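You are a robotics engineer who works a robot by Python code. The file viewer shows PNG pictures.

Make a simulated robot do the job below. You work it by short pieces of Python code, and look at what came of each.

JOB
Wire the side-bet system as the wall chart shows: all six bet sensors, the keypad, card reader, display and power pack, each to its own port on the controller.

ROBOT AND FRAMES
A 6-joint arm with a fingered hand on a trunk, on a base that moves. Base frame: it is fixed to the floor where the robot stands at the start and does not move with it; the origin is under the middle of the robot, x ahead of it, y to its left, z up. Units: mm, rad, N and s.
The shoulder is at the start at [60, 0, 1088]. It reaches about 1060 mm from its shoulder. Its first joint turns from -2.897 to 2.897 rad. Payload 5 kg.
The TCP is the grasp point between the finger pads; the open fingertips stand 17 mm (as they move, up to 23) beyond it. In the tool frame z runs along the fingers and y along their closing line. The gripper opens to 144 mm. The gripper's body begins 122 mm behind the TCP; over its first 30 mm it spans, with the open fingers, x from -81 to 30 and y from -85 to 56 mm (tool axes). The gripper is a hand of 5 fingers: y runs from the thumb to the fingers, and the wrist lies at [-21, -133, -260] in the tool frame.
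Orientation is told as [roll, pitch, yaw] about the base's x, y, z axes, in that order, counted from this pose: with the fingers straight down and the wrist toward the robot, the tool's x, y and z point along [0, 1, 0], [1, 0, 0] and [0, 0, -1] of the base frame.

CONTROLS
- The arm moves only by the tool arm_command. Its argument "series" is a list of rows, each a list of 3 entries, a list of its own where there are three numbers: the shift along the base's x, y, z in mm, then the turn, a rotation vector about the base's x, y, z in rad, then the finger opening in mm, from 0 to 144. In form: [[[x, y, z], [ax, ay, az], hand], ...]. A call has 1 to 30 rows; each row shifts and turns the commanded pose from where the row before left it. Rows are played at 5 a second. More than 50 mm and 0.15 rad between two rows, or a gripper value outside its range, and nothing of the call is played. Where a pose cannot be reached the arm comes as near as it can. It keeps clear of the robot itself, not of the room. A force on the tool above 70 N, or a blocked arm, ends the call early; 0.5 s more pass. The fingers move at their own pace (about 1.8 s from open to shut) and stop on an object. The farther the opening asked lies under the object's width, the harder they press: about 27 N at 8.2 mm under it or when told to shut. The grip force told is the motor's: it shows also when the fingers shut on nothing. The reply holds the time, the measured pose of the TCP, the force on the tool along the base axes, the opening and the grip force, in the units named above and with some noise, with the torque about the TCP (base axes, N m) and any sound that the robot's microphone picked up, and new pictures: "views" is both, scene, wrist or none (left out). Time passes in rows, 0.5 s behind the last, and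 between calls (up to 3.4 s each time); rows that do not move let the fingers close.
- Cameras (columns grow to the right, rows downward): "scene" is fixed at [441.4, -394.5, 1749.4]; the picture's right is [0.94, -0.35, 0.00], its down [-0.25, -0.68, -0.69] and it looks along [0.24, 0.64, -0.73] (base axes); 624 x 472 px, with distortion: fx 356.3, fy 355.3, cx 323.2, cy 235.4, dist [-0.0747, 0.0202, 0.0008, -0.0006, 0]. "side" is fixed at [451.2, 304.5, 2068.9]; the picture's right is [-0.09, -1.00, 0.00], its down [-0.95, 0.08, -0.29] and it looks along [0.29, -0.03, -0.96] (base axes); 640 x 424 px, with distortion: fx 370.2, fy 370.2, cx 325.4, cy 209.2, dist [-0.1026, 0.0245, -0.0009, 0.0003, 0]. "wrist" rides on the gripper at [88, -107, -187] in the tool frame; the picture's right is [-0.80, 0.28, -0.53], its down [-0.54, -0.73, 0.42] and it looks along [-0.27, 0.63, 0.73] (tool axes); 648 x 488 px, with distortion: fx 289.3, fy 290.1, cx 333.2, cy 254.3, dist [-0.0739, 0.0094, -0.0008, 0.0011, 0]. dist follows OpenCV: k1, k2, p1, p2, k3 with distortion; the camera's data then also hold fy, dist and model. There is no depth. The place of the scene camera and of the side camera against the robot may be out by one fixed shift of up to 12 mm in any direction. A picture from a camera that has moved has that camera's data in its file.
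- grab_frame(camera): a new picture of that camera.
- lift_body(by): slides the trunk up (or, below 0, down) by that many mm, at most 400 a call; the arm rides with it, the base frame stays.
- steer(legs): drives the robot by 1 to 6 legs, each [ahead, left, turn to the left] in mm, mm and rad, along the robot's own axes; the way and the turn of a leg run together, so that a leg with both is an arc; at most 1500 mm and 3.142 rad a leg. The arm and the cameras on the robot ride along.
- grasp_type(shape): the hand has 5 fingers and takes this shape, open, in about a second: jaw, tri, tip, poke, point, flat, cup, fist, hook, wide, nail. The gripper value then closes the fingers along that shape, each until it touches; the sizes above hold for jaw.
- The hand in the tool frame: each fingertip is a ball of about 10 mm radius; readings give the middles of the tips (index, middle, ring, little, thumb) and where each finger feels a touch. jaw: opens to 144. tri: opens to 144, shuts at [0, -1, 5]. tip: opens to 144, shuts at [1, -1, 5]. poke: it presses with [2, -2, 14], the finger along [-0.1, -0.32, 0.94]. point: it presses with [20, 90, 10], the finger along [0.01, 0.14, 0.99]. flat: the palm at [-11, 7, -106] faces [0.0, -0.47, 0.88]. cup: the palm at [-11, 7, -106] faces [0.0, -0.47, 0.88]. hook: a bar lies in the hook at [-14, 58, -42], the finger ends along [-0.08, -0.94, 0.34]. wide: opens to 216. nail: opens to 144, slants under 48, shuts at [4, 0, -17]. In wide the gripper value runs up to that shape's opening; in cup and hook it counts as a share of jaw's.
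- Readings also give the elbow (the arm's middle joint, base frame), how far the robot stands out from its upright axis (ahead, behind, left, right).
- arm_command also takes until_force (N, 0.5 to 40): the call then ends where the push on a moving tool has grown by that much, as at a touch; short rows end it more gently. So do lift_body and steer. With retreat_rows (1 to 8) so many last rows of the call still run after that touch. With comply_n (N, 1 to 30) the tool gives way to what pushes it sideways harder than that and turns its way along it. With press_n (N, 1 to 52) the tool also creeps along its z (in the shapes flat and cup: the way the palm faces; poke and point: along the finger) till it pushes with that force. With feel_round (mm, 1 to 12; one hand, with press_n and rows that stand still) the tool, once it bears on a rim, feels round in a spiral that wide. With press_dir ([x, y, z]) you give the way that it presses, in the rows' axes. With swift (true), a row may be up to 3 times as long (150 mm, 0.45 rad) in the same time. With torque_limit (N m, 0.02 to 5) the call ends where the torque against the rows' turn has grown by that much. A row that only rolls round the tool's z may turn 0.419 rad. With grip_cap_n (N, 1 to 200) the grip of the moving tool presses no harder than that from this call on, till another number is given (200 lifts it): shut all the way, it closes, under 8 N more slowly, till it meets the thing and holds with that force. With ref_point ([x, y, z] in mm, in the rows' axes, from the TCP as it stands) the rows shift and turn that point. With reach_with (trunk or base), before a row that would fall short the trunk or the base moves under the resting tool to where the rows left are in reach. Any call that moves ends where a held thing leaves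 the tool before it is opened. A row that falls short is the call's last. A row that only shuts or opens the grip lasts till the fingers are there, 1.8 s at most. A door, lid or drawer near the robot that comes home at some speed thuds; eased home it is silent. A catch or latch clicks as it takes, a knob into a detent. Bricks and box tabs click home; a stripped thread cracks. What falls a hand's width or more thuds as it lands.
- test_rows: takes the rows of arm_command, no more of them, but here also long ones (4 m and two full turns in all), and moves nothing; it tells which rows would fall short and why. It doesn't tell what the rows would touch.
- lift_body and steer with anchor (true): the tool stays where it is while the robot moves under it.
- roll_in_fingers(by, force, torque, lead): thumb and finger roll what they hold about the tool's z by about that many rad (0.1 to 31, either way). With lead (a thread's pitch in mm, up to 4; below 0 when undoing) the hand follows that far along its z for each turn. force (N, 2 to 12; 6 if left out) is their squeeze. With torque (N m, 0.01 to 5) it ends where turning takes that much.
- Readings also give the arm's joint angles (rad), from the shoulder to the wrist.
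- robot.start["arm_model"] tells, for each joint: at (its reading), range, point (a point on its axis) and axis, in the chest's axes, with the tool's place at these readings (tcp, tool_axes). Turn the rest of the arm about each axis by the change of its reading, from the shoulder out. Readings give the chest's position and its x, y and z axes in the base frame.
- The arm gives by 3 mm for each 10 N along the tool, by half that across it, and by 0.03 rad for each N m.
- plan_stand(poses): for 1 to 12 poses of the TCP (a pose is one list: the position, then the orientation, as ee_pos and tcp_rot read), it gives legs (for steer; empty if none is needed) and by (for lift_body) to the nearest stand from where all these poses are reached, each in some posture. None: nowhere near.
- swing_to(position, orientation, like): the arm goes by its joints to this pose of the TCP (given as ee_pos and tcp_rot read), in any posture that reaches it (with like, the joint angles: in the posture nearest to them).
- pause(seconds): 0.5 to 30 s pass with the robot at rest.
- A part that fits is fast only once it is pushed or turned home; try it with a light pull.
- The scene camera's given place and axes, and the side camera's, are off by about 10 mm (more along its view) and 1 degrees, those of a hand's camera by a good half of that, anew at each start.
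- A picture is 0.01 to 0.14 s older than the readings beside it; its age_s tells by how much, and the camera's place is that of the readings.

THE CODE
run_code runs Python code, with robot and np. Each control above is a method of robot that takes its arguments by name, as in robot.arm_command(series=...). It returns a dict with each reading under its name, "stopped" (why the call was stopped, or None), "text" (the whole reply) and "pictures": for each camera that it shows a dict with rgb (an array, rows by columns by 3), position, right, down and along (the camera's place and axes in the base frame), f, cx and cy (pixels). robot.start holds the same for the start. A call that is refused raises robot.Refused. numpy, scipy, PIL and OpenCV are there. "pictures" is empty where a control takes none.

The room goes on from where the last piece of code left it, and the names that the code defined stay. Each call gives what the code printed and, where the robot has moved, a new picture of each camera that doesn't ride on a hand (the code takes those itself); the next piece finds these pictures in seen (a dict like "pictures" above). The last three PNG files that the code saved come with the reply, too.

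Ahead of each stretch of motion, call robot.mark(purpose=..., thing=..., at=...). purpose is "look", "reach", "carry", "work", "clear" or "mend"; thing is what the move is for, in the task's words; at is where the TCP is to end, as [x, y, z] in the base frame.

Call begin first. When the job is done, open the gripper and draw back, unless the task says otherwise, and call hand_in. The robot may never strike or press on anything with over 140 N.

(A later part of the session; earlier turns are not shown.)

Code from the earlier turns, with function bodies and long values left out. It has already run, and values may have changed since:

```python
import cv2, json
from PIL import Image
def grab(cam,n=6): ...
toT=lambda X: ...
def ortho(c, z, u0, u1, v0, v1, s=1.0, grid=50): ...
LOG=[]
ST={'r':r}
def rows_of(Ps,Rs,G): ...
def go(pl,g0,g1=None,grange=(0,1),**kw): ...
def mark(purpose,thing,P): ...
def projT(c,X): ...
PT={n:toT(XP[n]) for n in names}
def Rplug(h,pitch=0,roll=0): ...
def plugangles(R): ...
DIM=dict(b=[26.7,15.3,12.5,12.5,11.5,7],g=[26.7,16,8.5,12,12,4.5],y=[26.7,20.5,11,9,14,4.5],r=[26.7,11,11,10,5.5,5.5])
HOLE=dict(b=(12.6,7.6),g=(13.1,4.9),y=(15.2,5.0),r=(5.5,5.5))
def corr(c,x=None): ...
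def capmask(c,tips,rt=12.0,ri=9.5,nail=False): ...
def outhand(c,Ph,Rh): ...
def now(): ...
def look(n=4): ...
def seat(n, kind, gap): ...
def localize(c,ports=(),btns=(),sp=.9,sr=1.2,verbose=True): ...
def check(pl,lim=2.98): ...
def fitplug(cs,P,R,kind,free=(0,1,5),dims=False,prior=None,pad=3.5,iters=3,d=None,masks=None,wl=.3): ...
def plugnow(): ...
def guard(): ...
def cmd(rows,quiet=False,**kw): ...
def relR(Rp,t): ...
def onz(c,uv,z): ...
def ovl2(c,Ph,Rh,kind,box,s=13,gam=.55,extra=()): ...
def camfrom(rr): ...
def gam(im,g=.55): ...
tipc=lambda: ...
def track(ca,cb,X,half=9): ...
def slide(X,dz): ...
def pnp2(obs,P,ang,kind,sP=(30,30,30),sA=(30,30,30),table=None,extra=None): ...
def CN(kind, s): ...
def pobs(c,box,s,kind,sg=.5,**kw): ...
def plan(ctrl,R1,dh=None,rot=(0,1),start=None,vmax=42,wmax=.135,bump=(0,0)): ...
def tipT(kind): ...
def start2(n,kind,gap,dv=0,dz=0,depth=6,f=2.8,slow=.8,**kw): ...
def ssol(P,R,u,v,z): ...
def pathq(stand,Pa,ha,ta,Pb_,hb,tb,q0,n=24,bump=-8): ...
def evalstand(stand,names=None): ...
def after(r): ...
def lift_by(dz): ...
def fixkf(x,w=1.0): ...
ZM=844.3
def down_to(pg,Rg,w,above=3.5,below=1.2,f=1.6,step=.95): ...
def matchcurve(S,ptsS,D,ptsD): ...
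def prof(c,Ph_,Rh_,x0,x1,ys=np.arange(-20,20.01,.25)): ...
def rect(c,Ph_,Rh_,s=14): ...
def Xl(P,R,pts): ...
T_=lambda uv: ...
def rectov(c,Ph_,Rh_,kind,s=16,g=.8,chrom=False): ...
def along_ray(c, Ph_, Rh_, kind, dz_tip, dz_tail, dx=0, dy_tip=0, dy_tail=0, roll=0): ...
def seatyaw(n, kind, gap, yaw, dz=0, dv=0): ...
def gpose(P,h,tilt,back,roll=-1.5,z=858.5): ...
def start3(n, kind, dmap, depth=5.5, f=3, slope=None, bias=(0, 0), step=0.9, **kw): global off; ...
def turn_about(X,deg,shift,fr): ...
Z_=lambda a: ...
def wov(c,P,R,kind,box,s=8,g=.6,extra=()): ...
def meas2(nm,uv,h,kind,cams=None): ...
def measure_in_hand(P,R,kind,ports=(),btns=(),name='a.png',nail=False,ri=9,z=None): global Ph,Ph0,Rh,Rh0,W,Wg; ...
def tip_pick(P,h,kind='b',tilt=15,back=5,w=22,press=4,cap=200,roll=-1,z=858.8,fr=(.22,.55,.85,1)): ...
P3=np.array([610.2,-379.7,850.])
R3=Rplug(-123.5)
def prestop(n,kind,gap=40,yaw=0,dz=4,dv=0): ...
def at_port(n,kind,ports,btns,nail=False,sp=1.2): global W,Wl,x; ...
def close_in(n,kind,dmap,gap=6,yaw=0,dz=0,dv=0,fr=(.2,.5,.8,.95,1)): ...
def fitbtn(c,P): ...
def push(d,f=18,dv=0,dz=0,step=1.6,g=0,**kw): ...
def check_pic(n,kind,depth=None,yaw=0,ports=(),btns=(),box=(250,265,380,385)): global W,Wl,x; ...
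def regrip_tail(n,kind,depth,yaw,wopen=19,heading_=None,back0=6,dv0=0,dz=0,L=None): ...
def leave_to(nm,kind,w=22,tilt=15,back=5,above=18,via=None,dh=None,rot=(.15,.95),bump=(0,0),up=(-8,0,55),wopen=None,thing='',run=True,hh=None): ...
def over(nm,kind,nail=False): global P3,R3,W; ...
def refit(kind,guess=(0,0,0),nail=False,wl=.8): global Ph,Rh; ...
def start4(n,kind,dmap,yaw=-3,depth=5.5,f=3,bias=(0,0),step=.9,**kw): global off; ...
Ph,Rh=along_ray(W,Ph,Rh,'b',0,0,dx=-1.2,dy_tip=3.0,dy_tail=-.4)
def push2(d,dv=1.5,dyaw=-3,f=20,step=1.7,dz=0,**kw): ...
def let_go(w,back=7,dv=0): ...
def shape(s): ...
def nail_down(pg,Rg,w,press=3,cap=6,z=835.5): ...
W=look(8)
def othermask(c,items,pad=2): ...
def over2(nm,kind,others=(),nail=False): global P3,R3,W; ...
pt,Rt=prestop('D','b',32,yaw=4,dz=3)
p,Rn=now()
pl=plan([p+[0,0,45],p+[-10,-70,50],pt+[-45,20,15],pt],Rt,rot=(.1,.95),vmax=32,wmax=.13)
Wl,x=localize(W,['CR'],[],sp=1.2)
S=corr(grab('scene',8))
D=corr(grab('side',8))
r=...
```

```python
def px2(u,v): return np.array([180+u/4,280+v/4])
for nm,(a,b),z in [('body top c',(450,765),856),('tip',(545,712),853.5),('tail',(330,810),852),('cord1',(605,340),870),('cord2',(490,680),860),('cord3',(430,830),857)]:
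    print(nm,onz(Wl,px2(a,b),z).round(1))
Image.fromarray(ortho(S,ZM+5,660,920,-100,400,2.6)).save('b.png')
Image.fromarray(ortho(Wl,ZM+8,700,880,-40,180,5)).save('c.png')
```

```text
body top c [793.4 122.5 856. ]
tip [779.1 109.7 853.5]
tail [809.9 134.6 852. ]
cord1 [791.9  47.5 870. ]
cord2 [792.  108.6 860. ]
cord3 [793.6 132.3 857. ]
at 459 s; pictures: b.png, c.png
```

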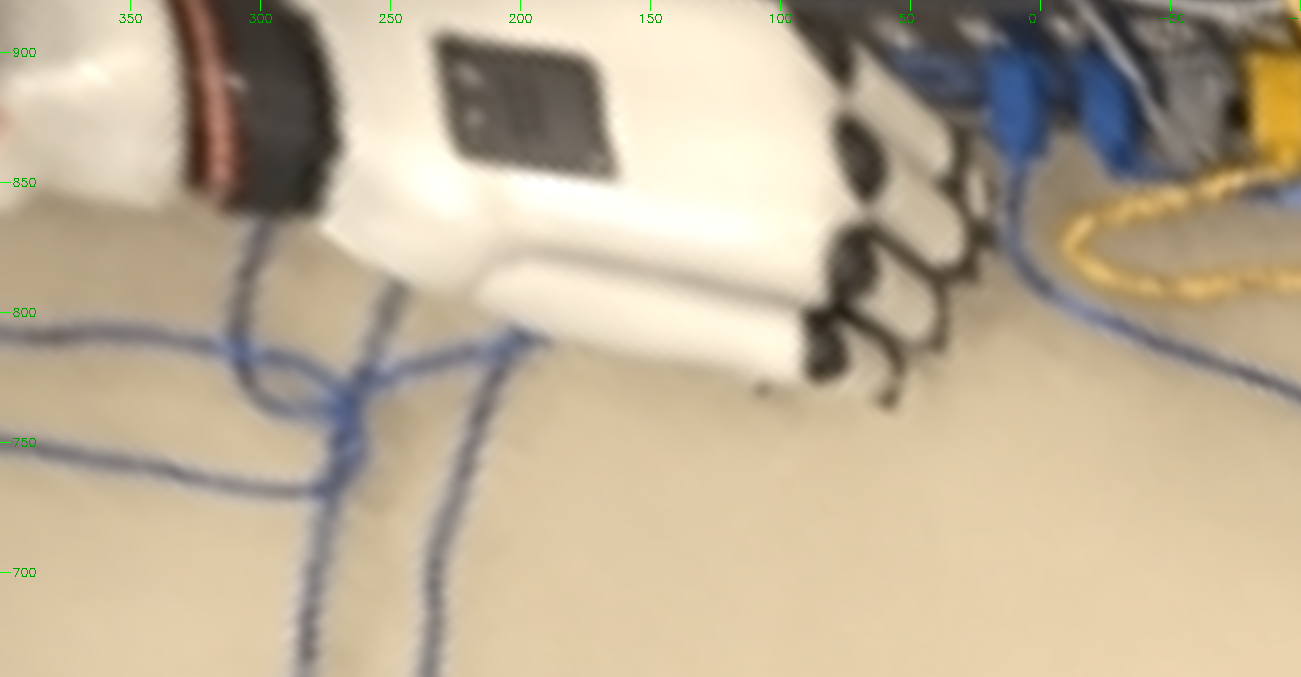

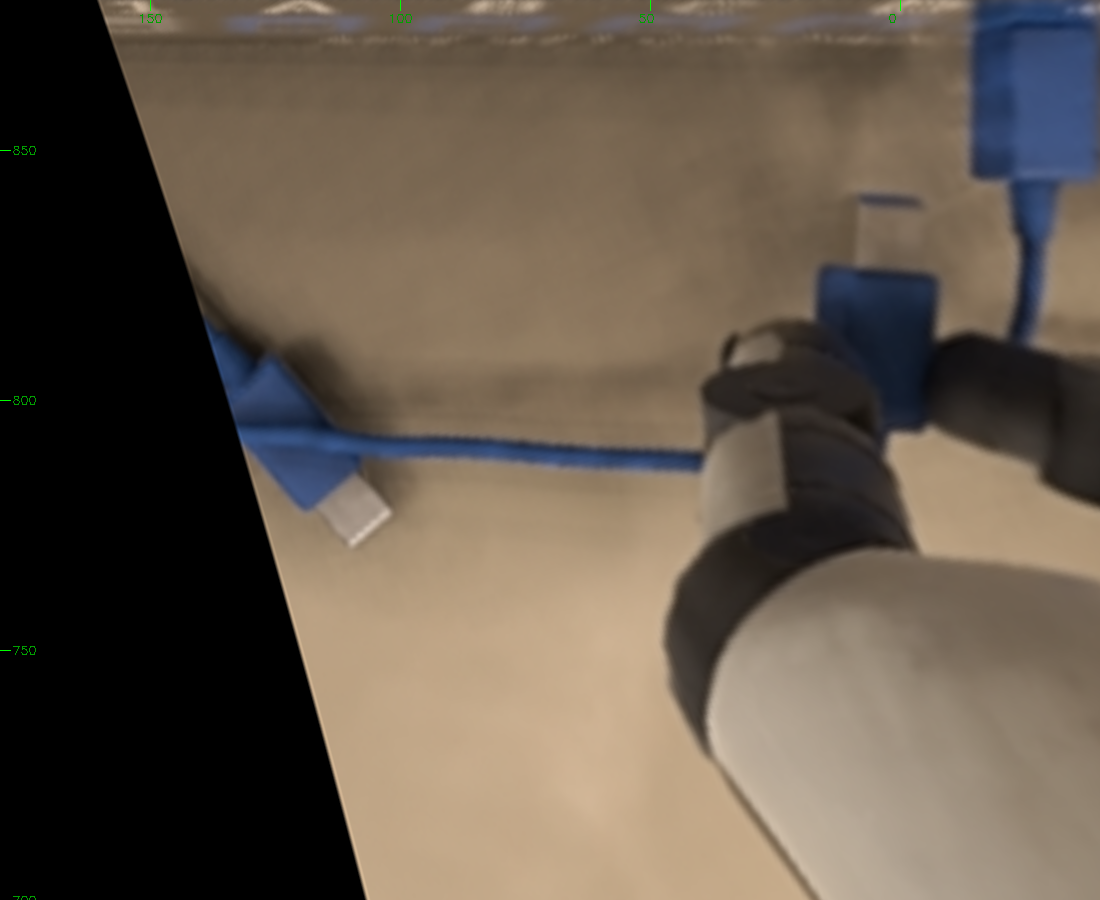

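```python
im=refit('b',(1.6,0,-9)); print(Ph)
Image.fromarray(np.hstack([im,rectov(W,Ph,Rh,'b',chrom=True)])).save('a.png')
print(plugnow(),plugangles(plugnow()[1]),tipT('b')+x[:3]-PT['D'])
```

```text
refit [ 1.61 -0.09 -0.  ] [-7.7 -0.   0. ] 1.43
[ 6.48 -0.58 10.37]
(array([815.15,  20.75, 879.85]), array([[ 1.  ,  0.07,  0.  ],
       [-0.07,  1.  ,  0.  ],
       [-0.  , -0.  ,  1.  ]])) [-3.86 -0.16 -0.14] [-30.63  -4.75   2.33]
at 459 s; pictures: a.png
```

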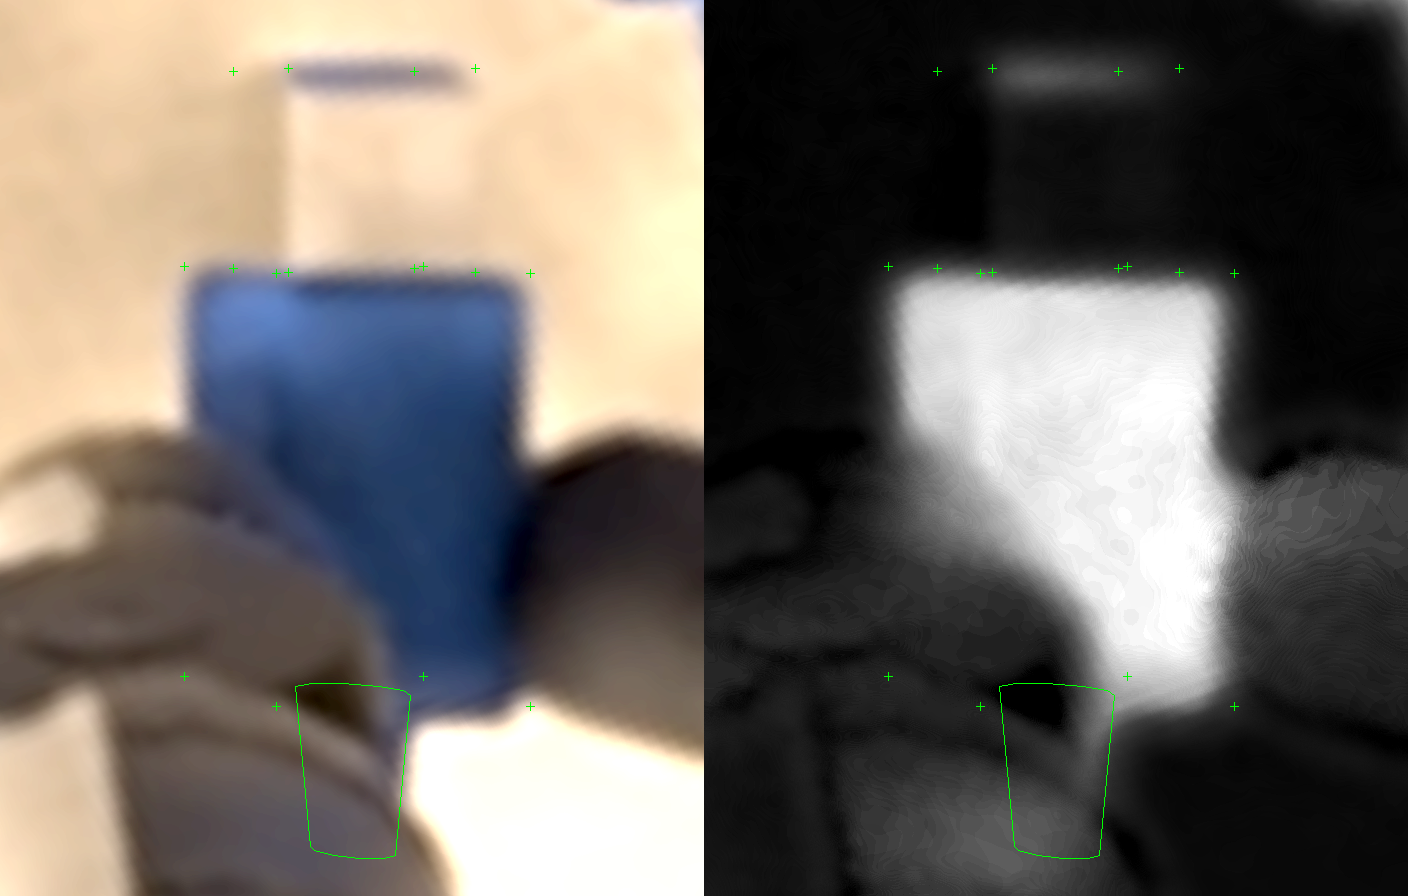

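```python
def seated(c,n,kind,mask=None):
    P,R,d,e=fitplug(c,seat(n,kind,-DIM[kind][3])-[1,0,0],Rplug(0),kind,iters=2,masks=[capmask(c,ST['r']['fingertips']) if mask is None else mask]); print('seated',n,(P-seat(n,kind,-DIM[kind][3])).round(2),plugangles(R).round(1),round(e,2)); return P,R
seated(Wl,'E','b'); seated(Wl,'F','b'); seated(Wl,'TV','y')
r=close_in('D','b',x[:3],gap=6.5,yaw=-4)
at_port('D','b',['CR'],[])
seated(Wl,'E','b'); seated(Wl,'F','b'); seated(Wl,'TV','y')
```

```text
seated E [ 3.59 -0.03  0.  ] [-2.6 -0.   0. ] 1.61
seated F [-1.38 -1.26  0.  ] [ 3.9 -0.   0. ] 1.57
seated TV [-1.83 -1.71  0.  ] [ 3. -0.  0.] 1.49
t 460.4 stop None | tcp [830.38  25.34 886.21] h 0.12 z-axis [14.88 -0.99] | [-0.1, 0.0, -0.2] [-0.02, 0.0, -0.04] 11.3 12.3 q [-0.07  0.25  2.   -1.2   1.08  2.02]
    ['touch: [[1.7, 6.5, 4.9], -, -, -, [1.5, -9.0, 3.0]]', "joints allow a turn about the tool's z of: [2.443, -1.047]"]
loc [ 0.42  0.16  0.02 -0.01  0.03  0.05] {'CR': [-0.0, -0.0]}
in-hand change by fit [-0.43  0.09 -0.  ] yaw 2.0 tip dy 0.96 1.47 [1.2, 13.2, 5.9] [2.2, -17.1, 4.4]
seated E [-0.13 -0.29  0.  ] [ 1.8 -0.   0. ] 1.13
seated F [-0.87 -1.67  0.  ] [ 4.4 -0.   0. ] 1.16
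seated TV [-1.52 -1.81  0.  ] [ 0.4 -0.   0. ] 1.48
at 460 s; pictures: scene, side, a.png, c.png
```

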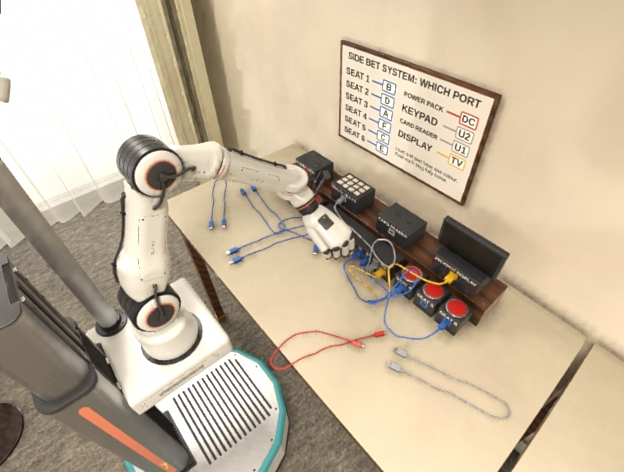

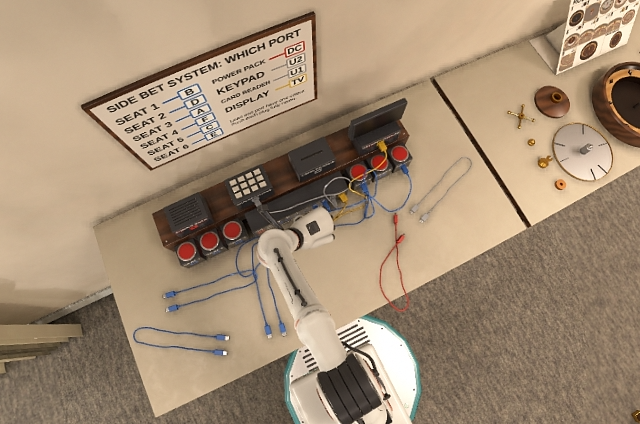

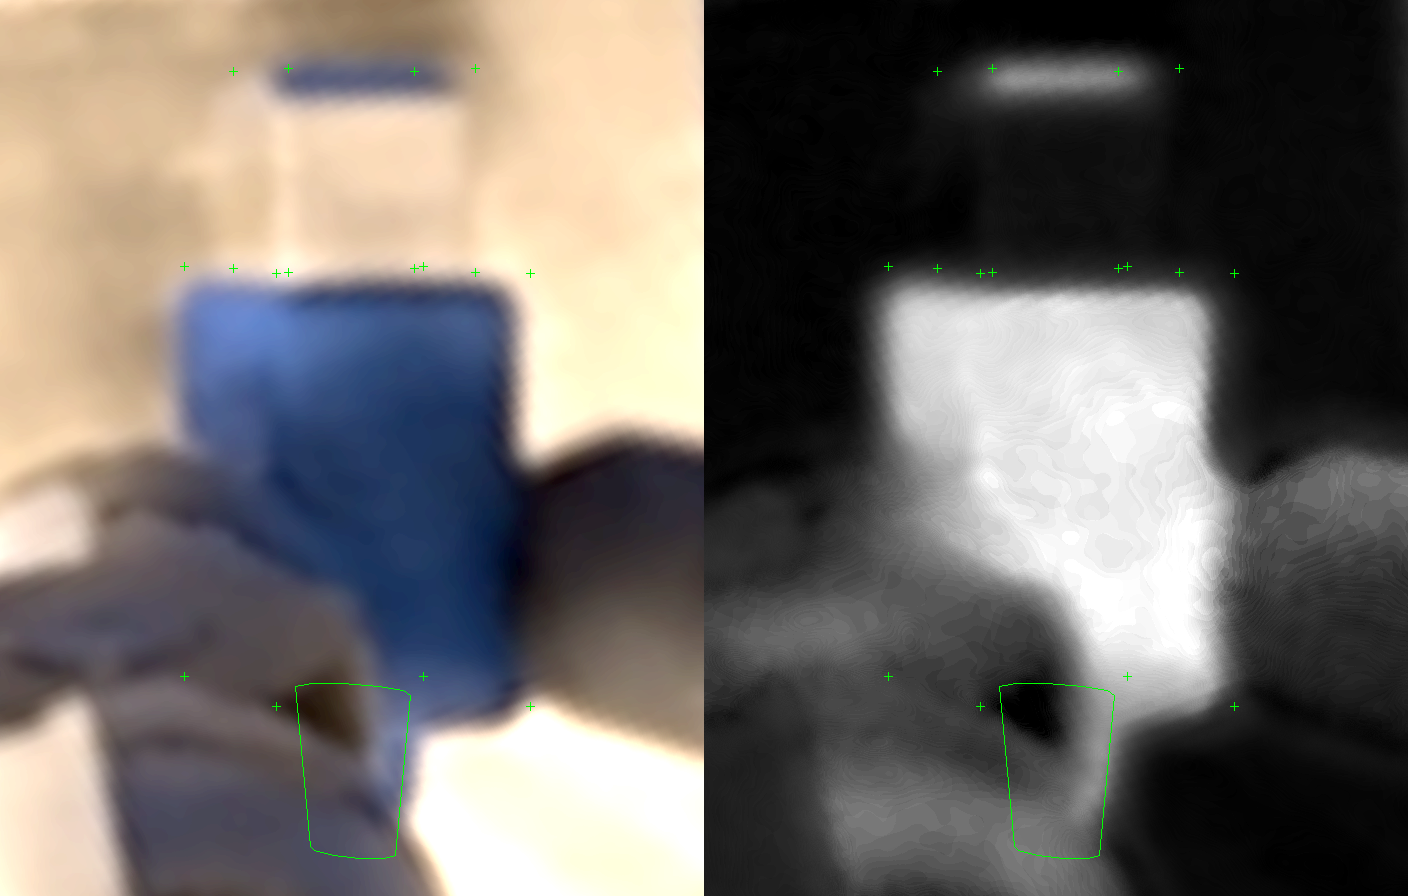

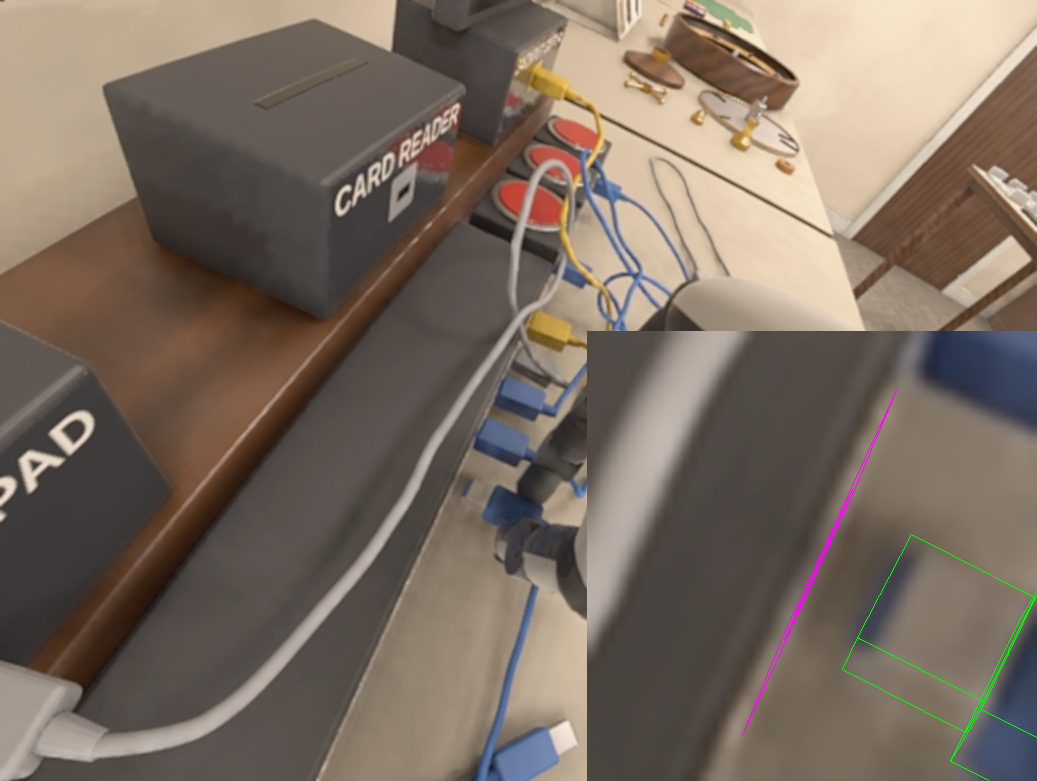

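```python
im=refit('b',(-.4,.1,2)); print(Ph)
Image.fromarray(np.hstack([im,rectov(W,Ph,Rh,'b',chrom=True)])).save('a.png')
mark('work','blue plug into port D',now()[0]+[22,0,0])
r=start4('D','b',x[:3],yaw=-3.5,depth=6)
check_pic('D','b',depth=3,yaw=-3,ports=['CR'])
```

```text
refit [-0.57  0.09 -0.  ] [ 2.3 -0.  -0. ] 1.56
[ 5.94 -0.72 10.22]
   tip-port [-6.7  2.1 -0.4] yaw -1.7 first step [ 3.68 -1.98  0.4 ]
t 462.8 stop stopped in row 10: the force on the tool changed by as much as was asked; the commanded pose now lies on the row's line, as far along as the tool got | tcp [838.82  24.34 886.49] h -1.69 z-axis [14.85 -1.45] | [-2.2, -0.8, -0.3] [0.0, 0.01, -0.03] 12.3 16.1 q [-0.07  0.28  1.96 -1.19  1.11  2.02]
    ['touch: [[0.7, 7.1, 5.0], -, -, -, [0.1, -9.4, 4.0]]', "joints allow a turn about the tool's z of: [2.443, -1.047]", "stopped in row 10: the force on the tool changed by as much as was asked; the commanded pose now lies on the row's line, as far along as the tool got"]
   rows 12 force [-2.3  0.  -0.3] tip-port [ 1.4  0.1 -0.4] [1.2, 13.2, 5.9] [0.1, -16.8, 2.7]
loc [-0.21 -0.45  0.56 -0.01 -0.05 -0.04] {'CR': [0.0, -0.0]}
at 463 s; pictures: scene, side, a.png, c.png
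```

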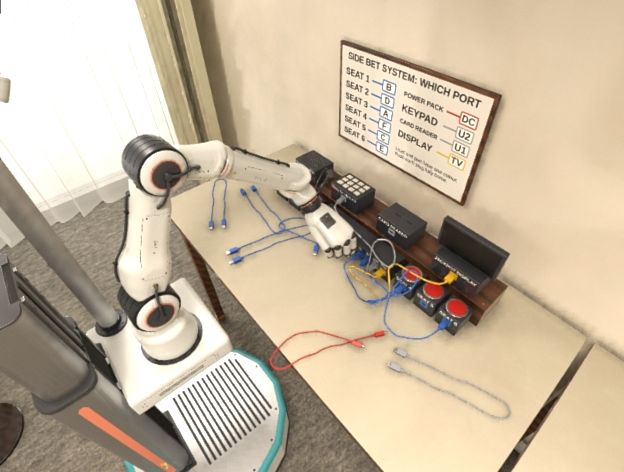

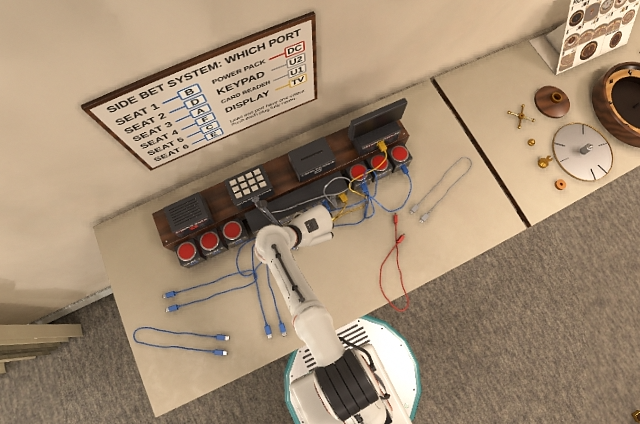

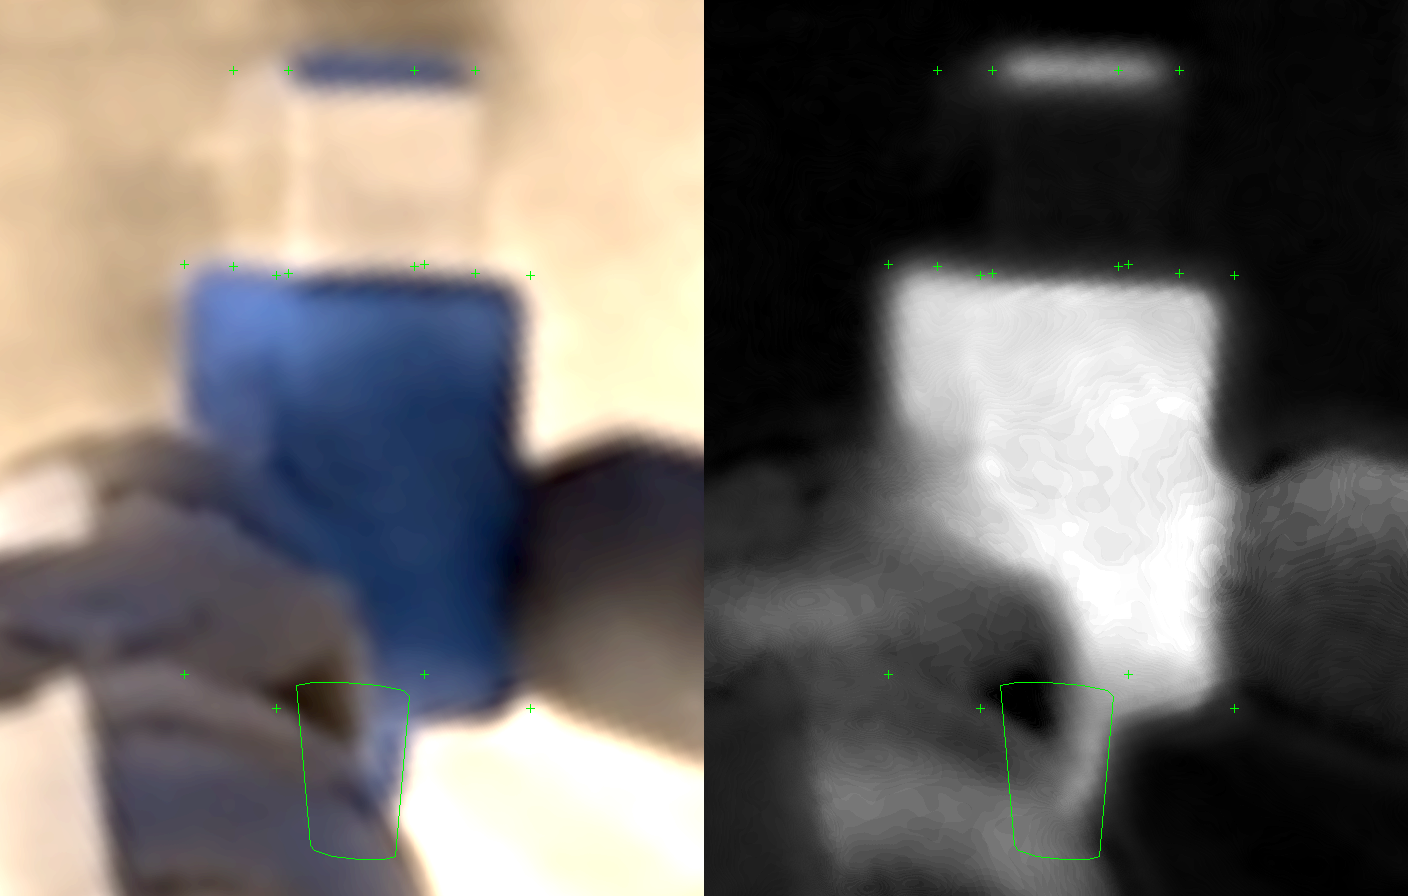

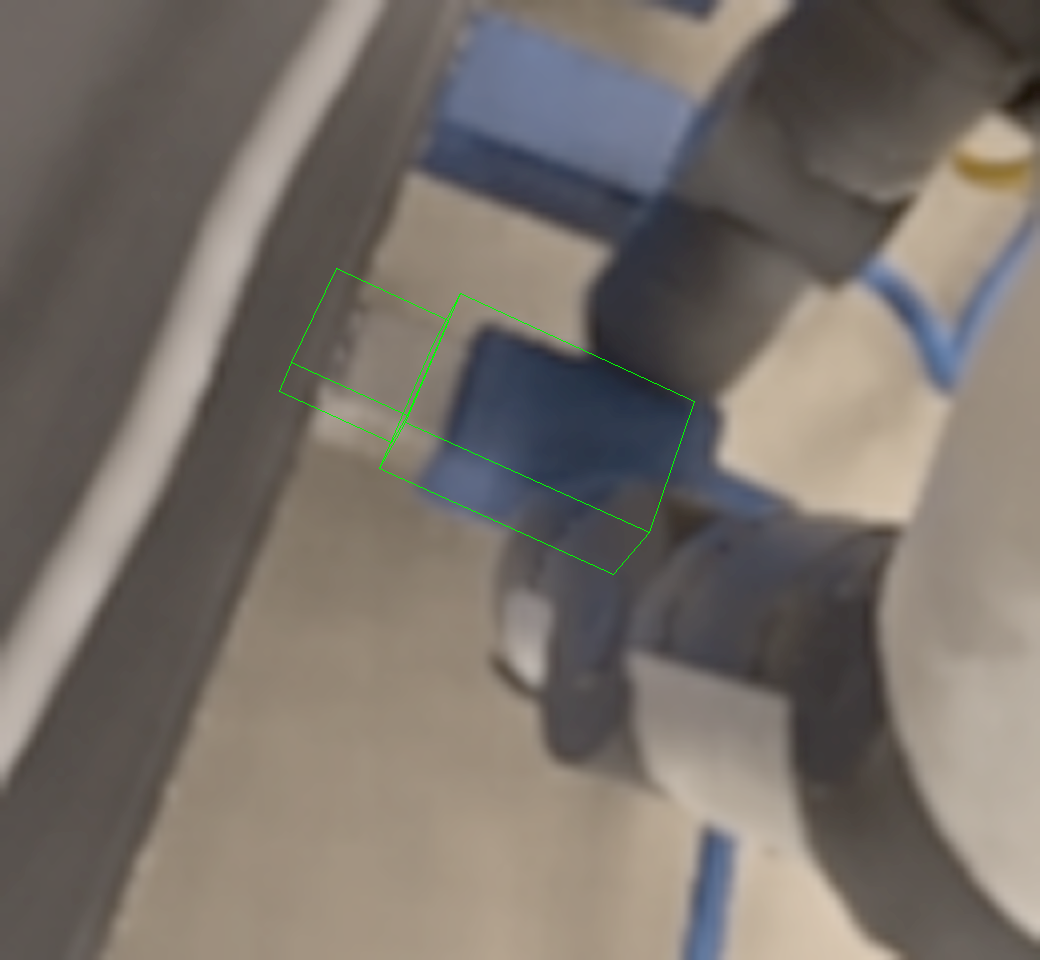

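```python
print(HOLE)
W=look(20); Wl,x=localize(W,['CR'],[],sp=1.2)
Ph1,Rh1=Ph.copy(),Rh.copy()
im=refit('b',(-1.2,0.3,2)); print(Ph,Ph1)
P_,R_=outhand(Wl,Ph,Rh); print('tip-port',P_+R_@[25.65,0,0]-PT['D'],plugangles(R_))
Image.fromarray(np.hstack([im,rectov(W,Ph,Rh,'b',chrom=True)])).save('a.png')
seated(Wl,'E','b'); seated(Wl,'F','b')
Image.fromarray(gam(ortho(Wl,882,810,890,-30,60,12,grid=10),.7)).save('c.png')
print(ST['r']['text'])
S=corr(grab('scene',16)); c0=projT(S,PT['D']); print(c0)
Image.fromarray(cv2.resize(gam(S['rgb'],.7)[int(c0[1])-25:int(c0[1])+35,int(c0[0])-35:int(c0[0])+35],None,fx=12,fy=12,interpolation=cv2.INTER_CUBIC)).save('b.png')
```

```text
{'b': (12.6, 7.6), 'g': (13.1, 4.9), 'y': (15.2, 5.0), 'r': (5.5, 5.5)}
loc [-0.21 -0.43  0.54 -0.01 -0.07 -0.06] {'CR': [0.0, -0.0]}
refit [-1.54  0.51 -0.  ] [ 6.4 -0.  -0. ] 1.21
[ 4.46 -1.27  9.82] [ 5.94 -0.72 10.22]
tip-port [-0.7   2.92  0.17] [2.93 0.04 0.07]
seated E [-1.15 -0.6   0.  ] [ 0.7 -0.   0. ] 1.22
seated F [-1.3  -1.36  0.  ] [ 4.4 -0.   0. ] 1.14
time: 462.8
ee_pos: [773.9, 323.8, 885.6]
tcp_rot: [0.265, -0.015, -1.237]
wrist_force: [-2.2, -0.8, -0.3]
torque: [0.0, 0.01, -0.03]
gripper_width: 12.3
grip_force: 16.1
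shape: tip
fingertips: [[1.2, 13.2, 5.9], [-12.0, -2.7, -82.9], [-36.5, -5.6, -92.2], [-52.9, -6.5, -99.9], [0.1, -16.8, 2.7]]
touch: [[0.7, 7.1, 5.0], -, -, -, [0.1, -9.4, 4.0]]
joint angles: [-0.07, 0.281, 0.0, 1.955, -1.192, 1.108, 2.019]
elbow: [331.0, 277.0, 1352.5]
joints allow a turn about the tool's z of: [2.443, -1.047]
trunk travel left (down, up): [-433.0, 157.0]
robot x, y, heading: [149.7, 198.1, 0.371]
stands out: [678.0, 319.0, 319.0, 319.0]
chest position: [152.8, 199.9, 1023.9]
chest axes: [[0.934, 0.3573, -0.0009], [-0.3573, 0.934, -0.0004], [0.0007, 0.0007, 1.0]]
stopped in row 10: the force on the tool changed by as much as was asked; the commanded pose now lies on the row's line, as far along as the tool got
[352.72 247.54]
at 463 s; pictures: a.png, c.png, b.png
```

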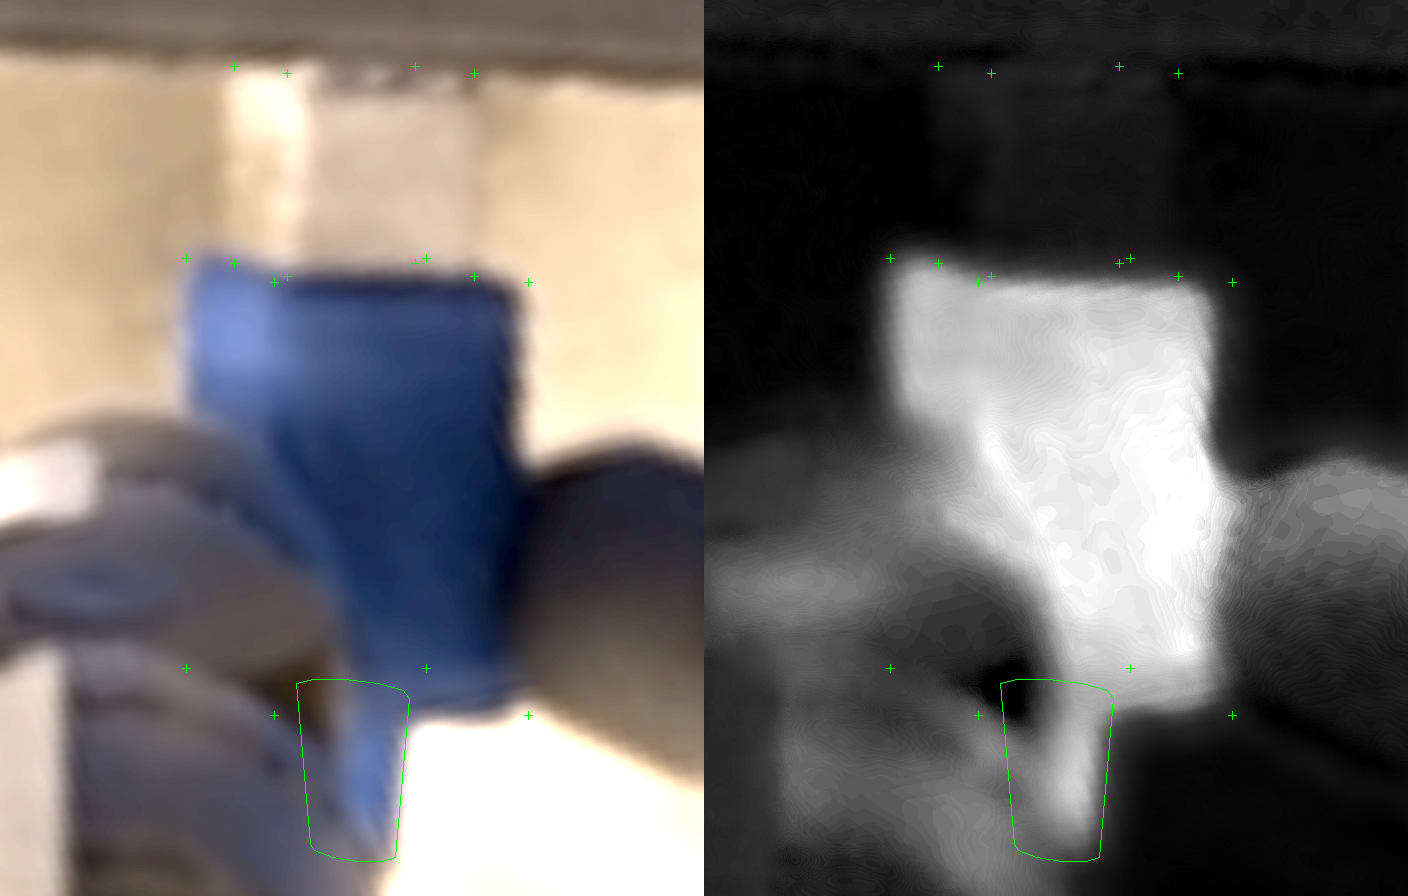

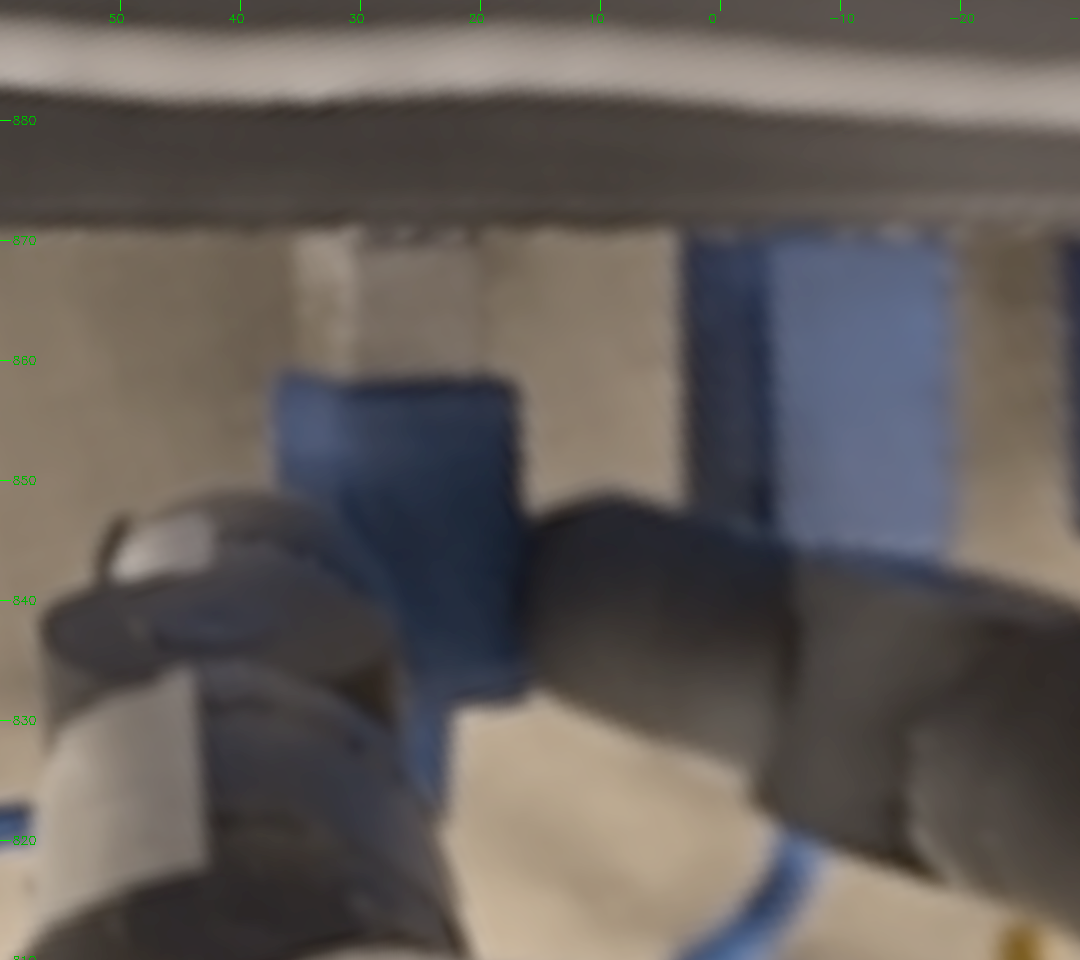

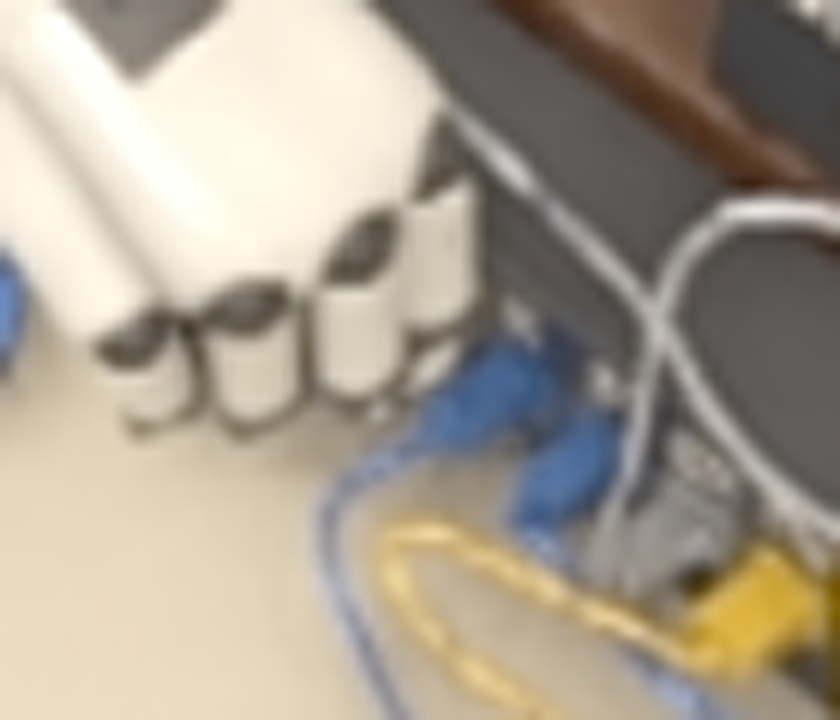

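```python
p,Rn=now(); mark('mend','blue plug at port D',p+[-2.5,0,0])
Ps,Rs=turn_about(p+Rn@[1,0,5],-3.0,[-2.8,-.6,0],[.3,.7,1]); Ps[1,0]=p[0]-2; Ps[2,0]=p[0]-2.8
r=cmd(rows_of(Ps,Rs,[0]*4))
at_port('D','b',['CR'],[]); seated(Wl,'E','b')
im=refit('b',(0,0,0)); print(Ph); P_,R_=outhand(Wl,Ph,Rh); print('tip-port',P_+R_@[25.65,0,0]-PT['D'],plugangles(R_))
Image.fromarray(np.hstack([im,rectov(W,Ph,Rh,'b',chrom=True)])).save('a.png')
Image.fromarray(gam(ortho(Wl,882,810,890,-30,60,12,grid=10),.7)).save('c.png')
```

```text
t 464.6 stop None | tcp [835.46  23.77 886.52] h -4.64 z-axis [14.75 -2.23] | [0.0, 0.5, -0.8] [0.02, -0.01, -0.02] 12.2 11.8 q [-0.08  0.29  1.94 -1.19  1.15  2.03]
    ['touch: [[1.1, 6.2, 4.8], -, -, -, [-0.4, -8.3, 4.1]]', "joints allow a turn about the tool's z of: [2.269, -1.047]"]
loc [ 0.27 -0.3   0.65 -0.03 -0.05 -0.01] {'CR': [-0.0, -0.1]}
in-hand change by fit [ 0.2  -0.05  0.  ] yaw 0.7 tip dy 0.25 1.49 [1.2, 13.2, 5.9] [-0.1, -16.7, 4.0]
seated E [-1.06 -0.69  0.  ] [ 3.7 -0.   0. ] 1.28
refit [ 0.15 -0.02  0.  ] [ 0.5 -0.  -0. ] 1.54
[ 4.61 -1.26  9.86]
tip-port [-3.3   0.8   0.41] [ 0.49 -0.02 -0.01]
at 465 s; pictures: scene, side, a.png, c.png
```

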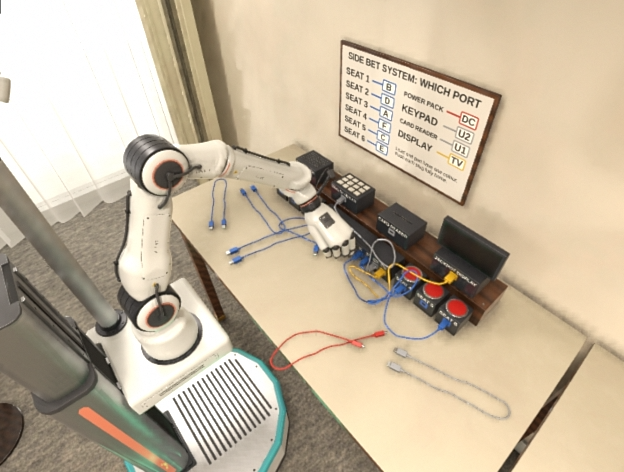

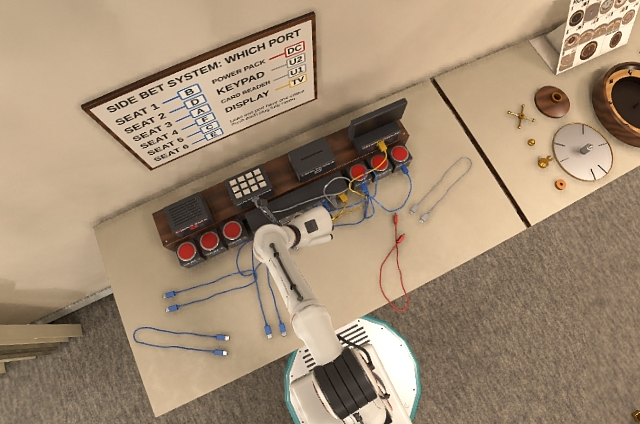

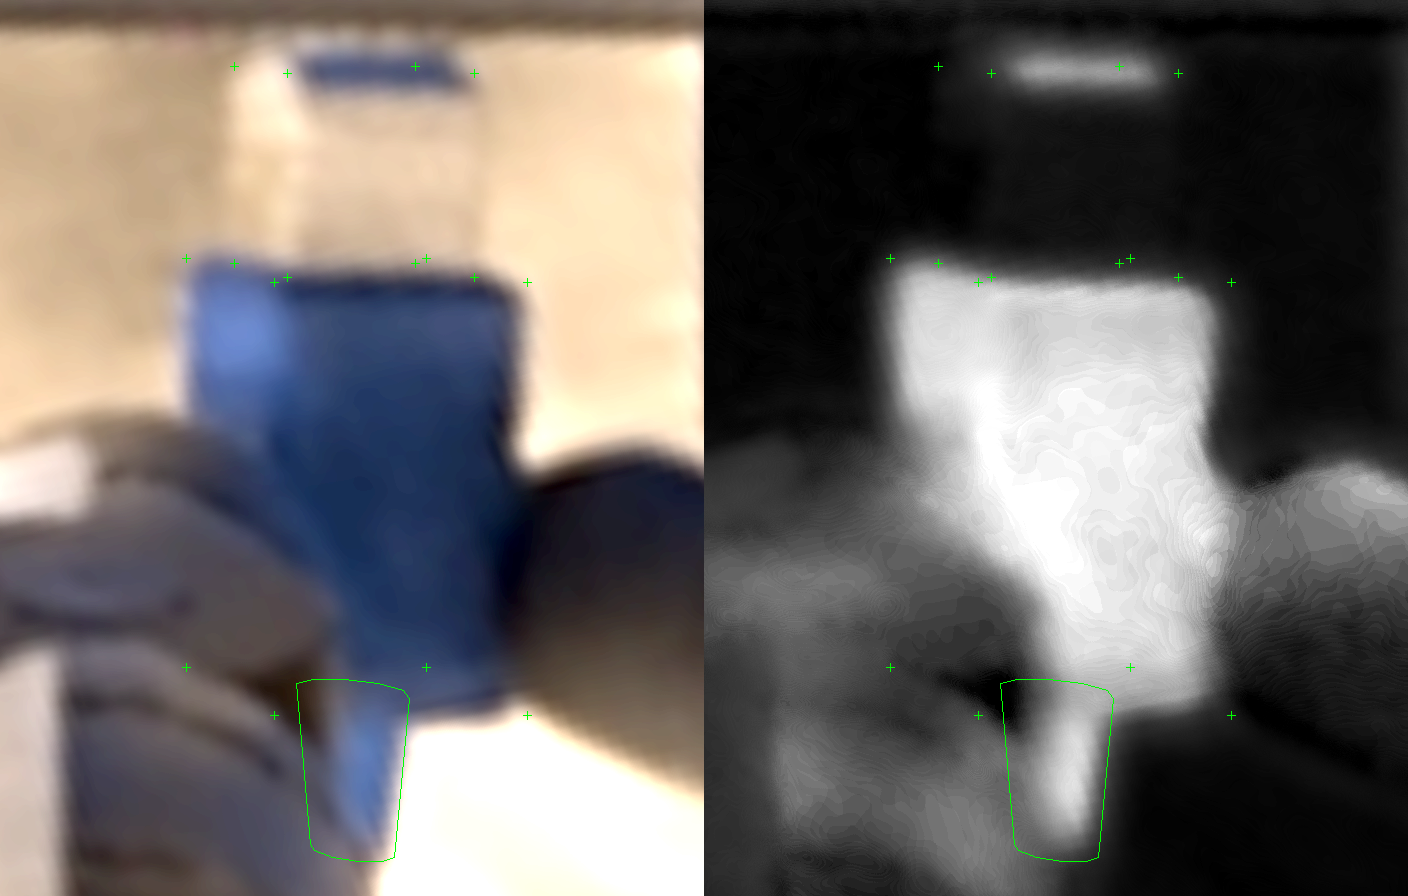

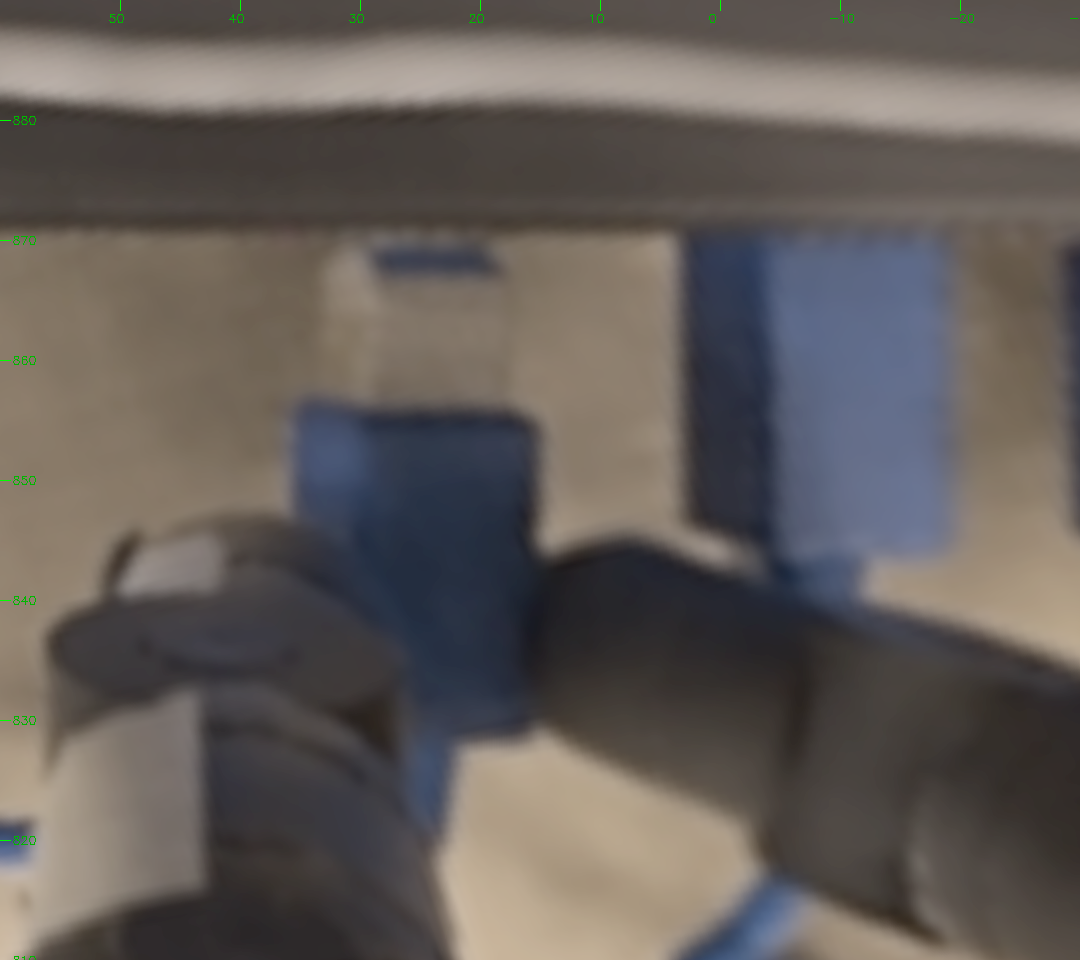

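```python
mark('work','blue plug into port D',now()[0]+[19,0,0])
r=start4('D','b',np.array([0.1,-.35,.6]),yaw=-3,depth=6,bias=(-.7,-.7))
def after_start(n,kind,ports,btns=(),nail=False):
    global W,Wl,x
    W=look(14); Wl,x=localize(W,ports,btns,sp=1.2)
    P0_,R0_=outhand(Wl,Ph,Rh); v=PT[n][1]
    im=gam(ortho(Wl,PT[n][2]+DIM[kind][4+1]/2,PT[n][0]-61,PT[n][0]+19,v-50,v+40,12,grid=10),.7)
    xx=lambda vv:int((v+40-vv)*12); yy=lambda uu:int((PT[n][0]+19-uu)*12)
    for s_ in(-1,1): cv2.line(im,(xx(v+s_*DIM[kind][4]/2),yy(PT[n][0]+6)),(xx(v+s_*DIM[kind][4]/2),yy(PT[n][0]-3)),(255,0,255),1)
    cv2.line(im,(xx(v+16),yy(PT[n][0]-DIM[kind][3]-1)),(xx(v-16),yy(PT[n][0]-DIM[kind][3]-1)),(0,255,0),1)
    Image.fromarray(im).save('c.png')
after_start('D','b',['CR'])
```

```text
tip-port [-3.5  0.7  0.4] yaw 0.5 first step [ 0.47 -1.37 -1.06]
t 467.4 stop stopped in row 12: the force on the tool changed by as much as was asked; the commanded pose now lies on the row's line, as far along as the tool got | tcp [840.93  24.2  886.02] h -8.08 z-axis [14.58 -3.13] | [-2.3, -0.5, 0.2] [0.01, 0.0, 0.0] 11.8 19.0 q [-0.08  0.33  1.89 -1.18  1.22  2.04]
    ['touch: [[0.3, 6.7, 4.8], -, -, -, [0.9, -8.4, 4.1]]', "joints allow a turn about the tool's z of: [2.269, -1.222]", "stopped in row 12: the force on the tool changed by as much as was asked; the commanded pose now lies on the row's line, as far along as the tool got"]
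   rows 12 force [-2.3  0.4  0.2] tip-port [ 1.9 -0.6  0.5] [2.3, 14.4, 4.9] [-0.1, -16.7, 4.0]
loc [ 0.69  0.1   0.13 -0.02  0.03  0.06] {'CR': [-0.0, -0.0]}
at 467 s; pictures: scene, side, c.png
```

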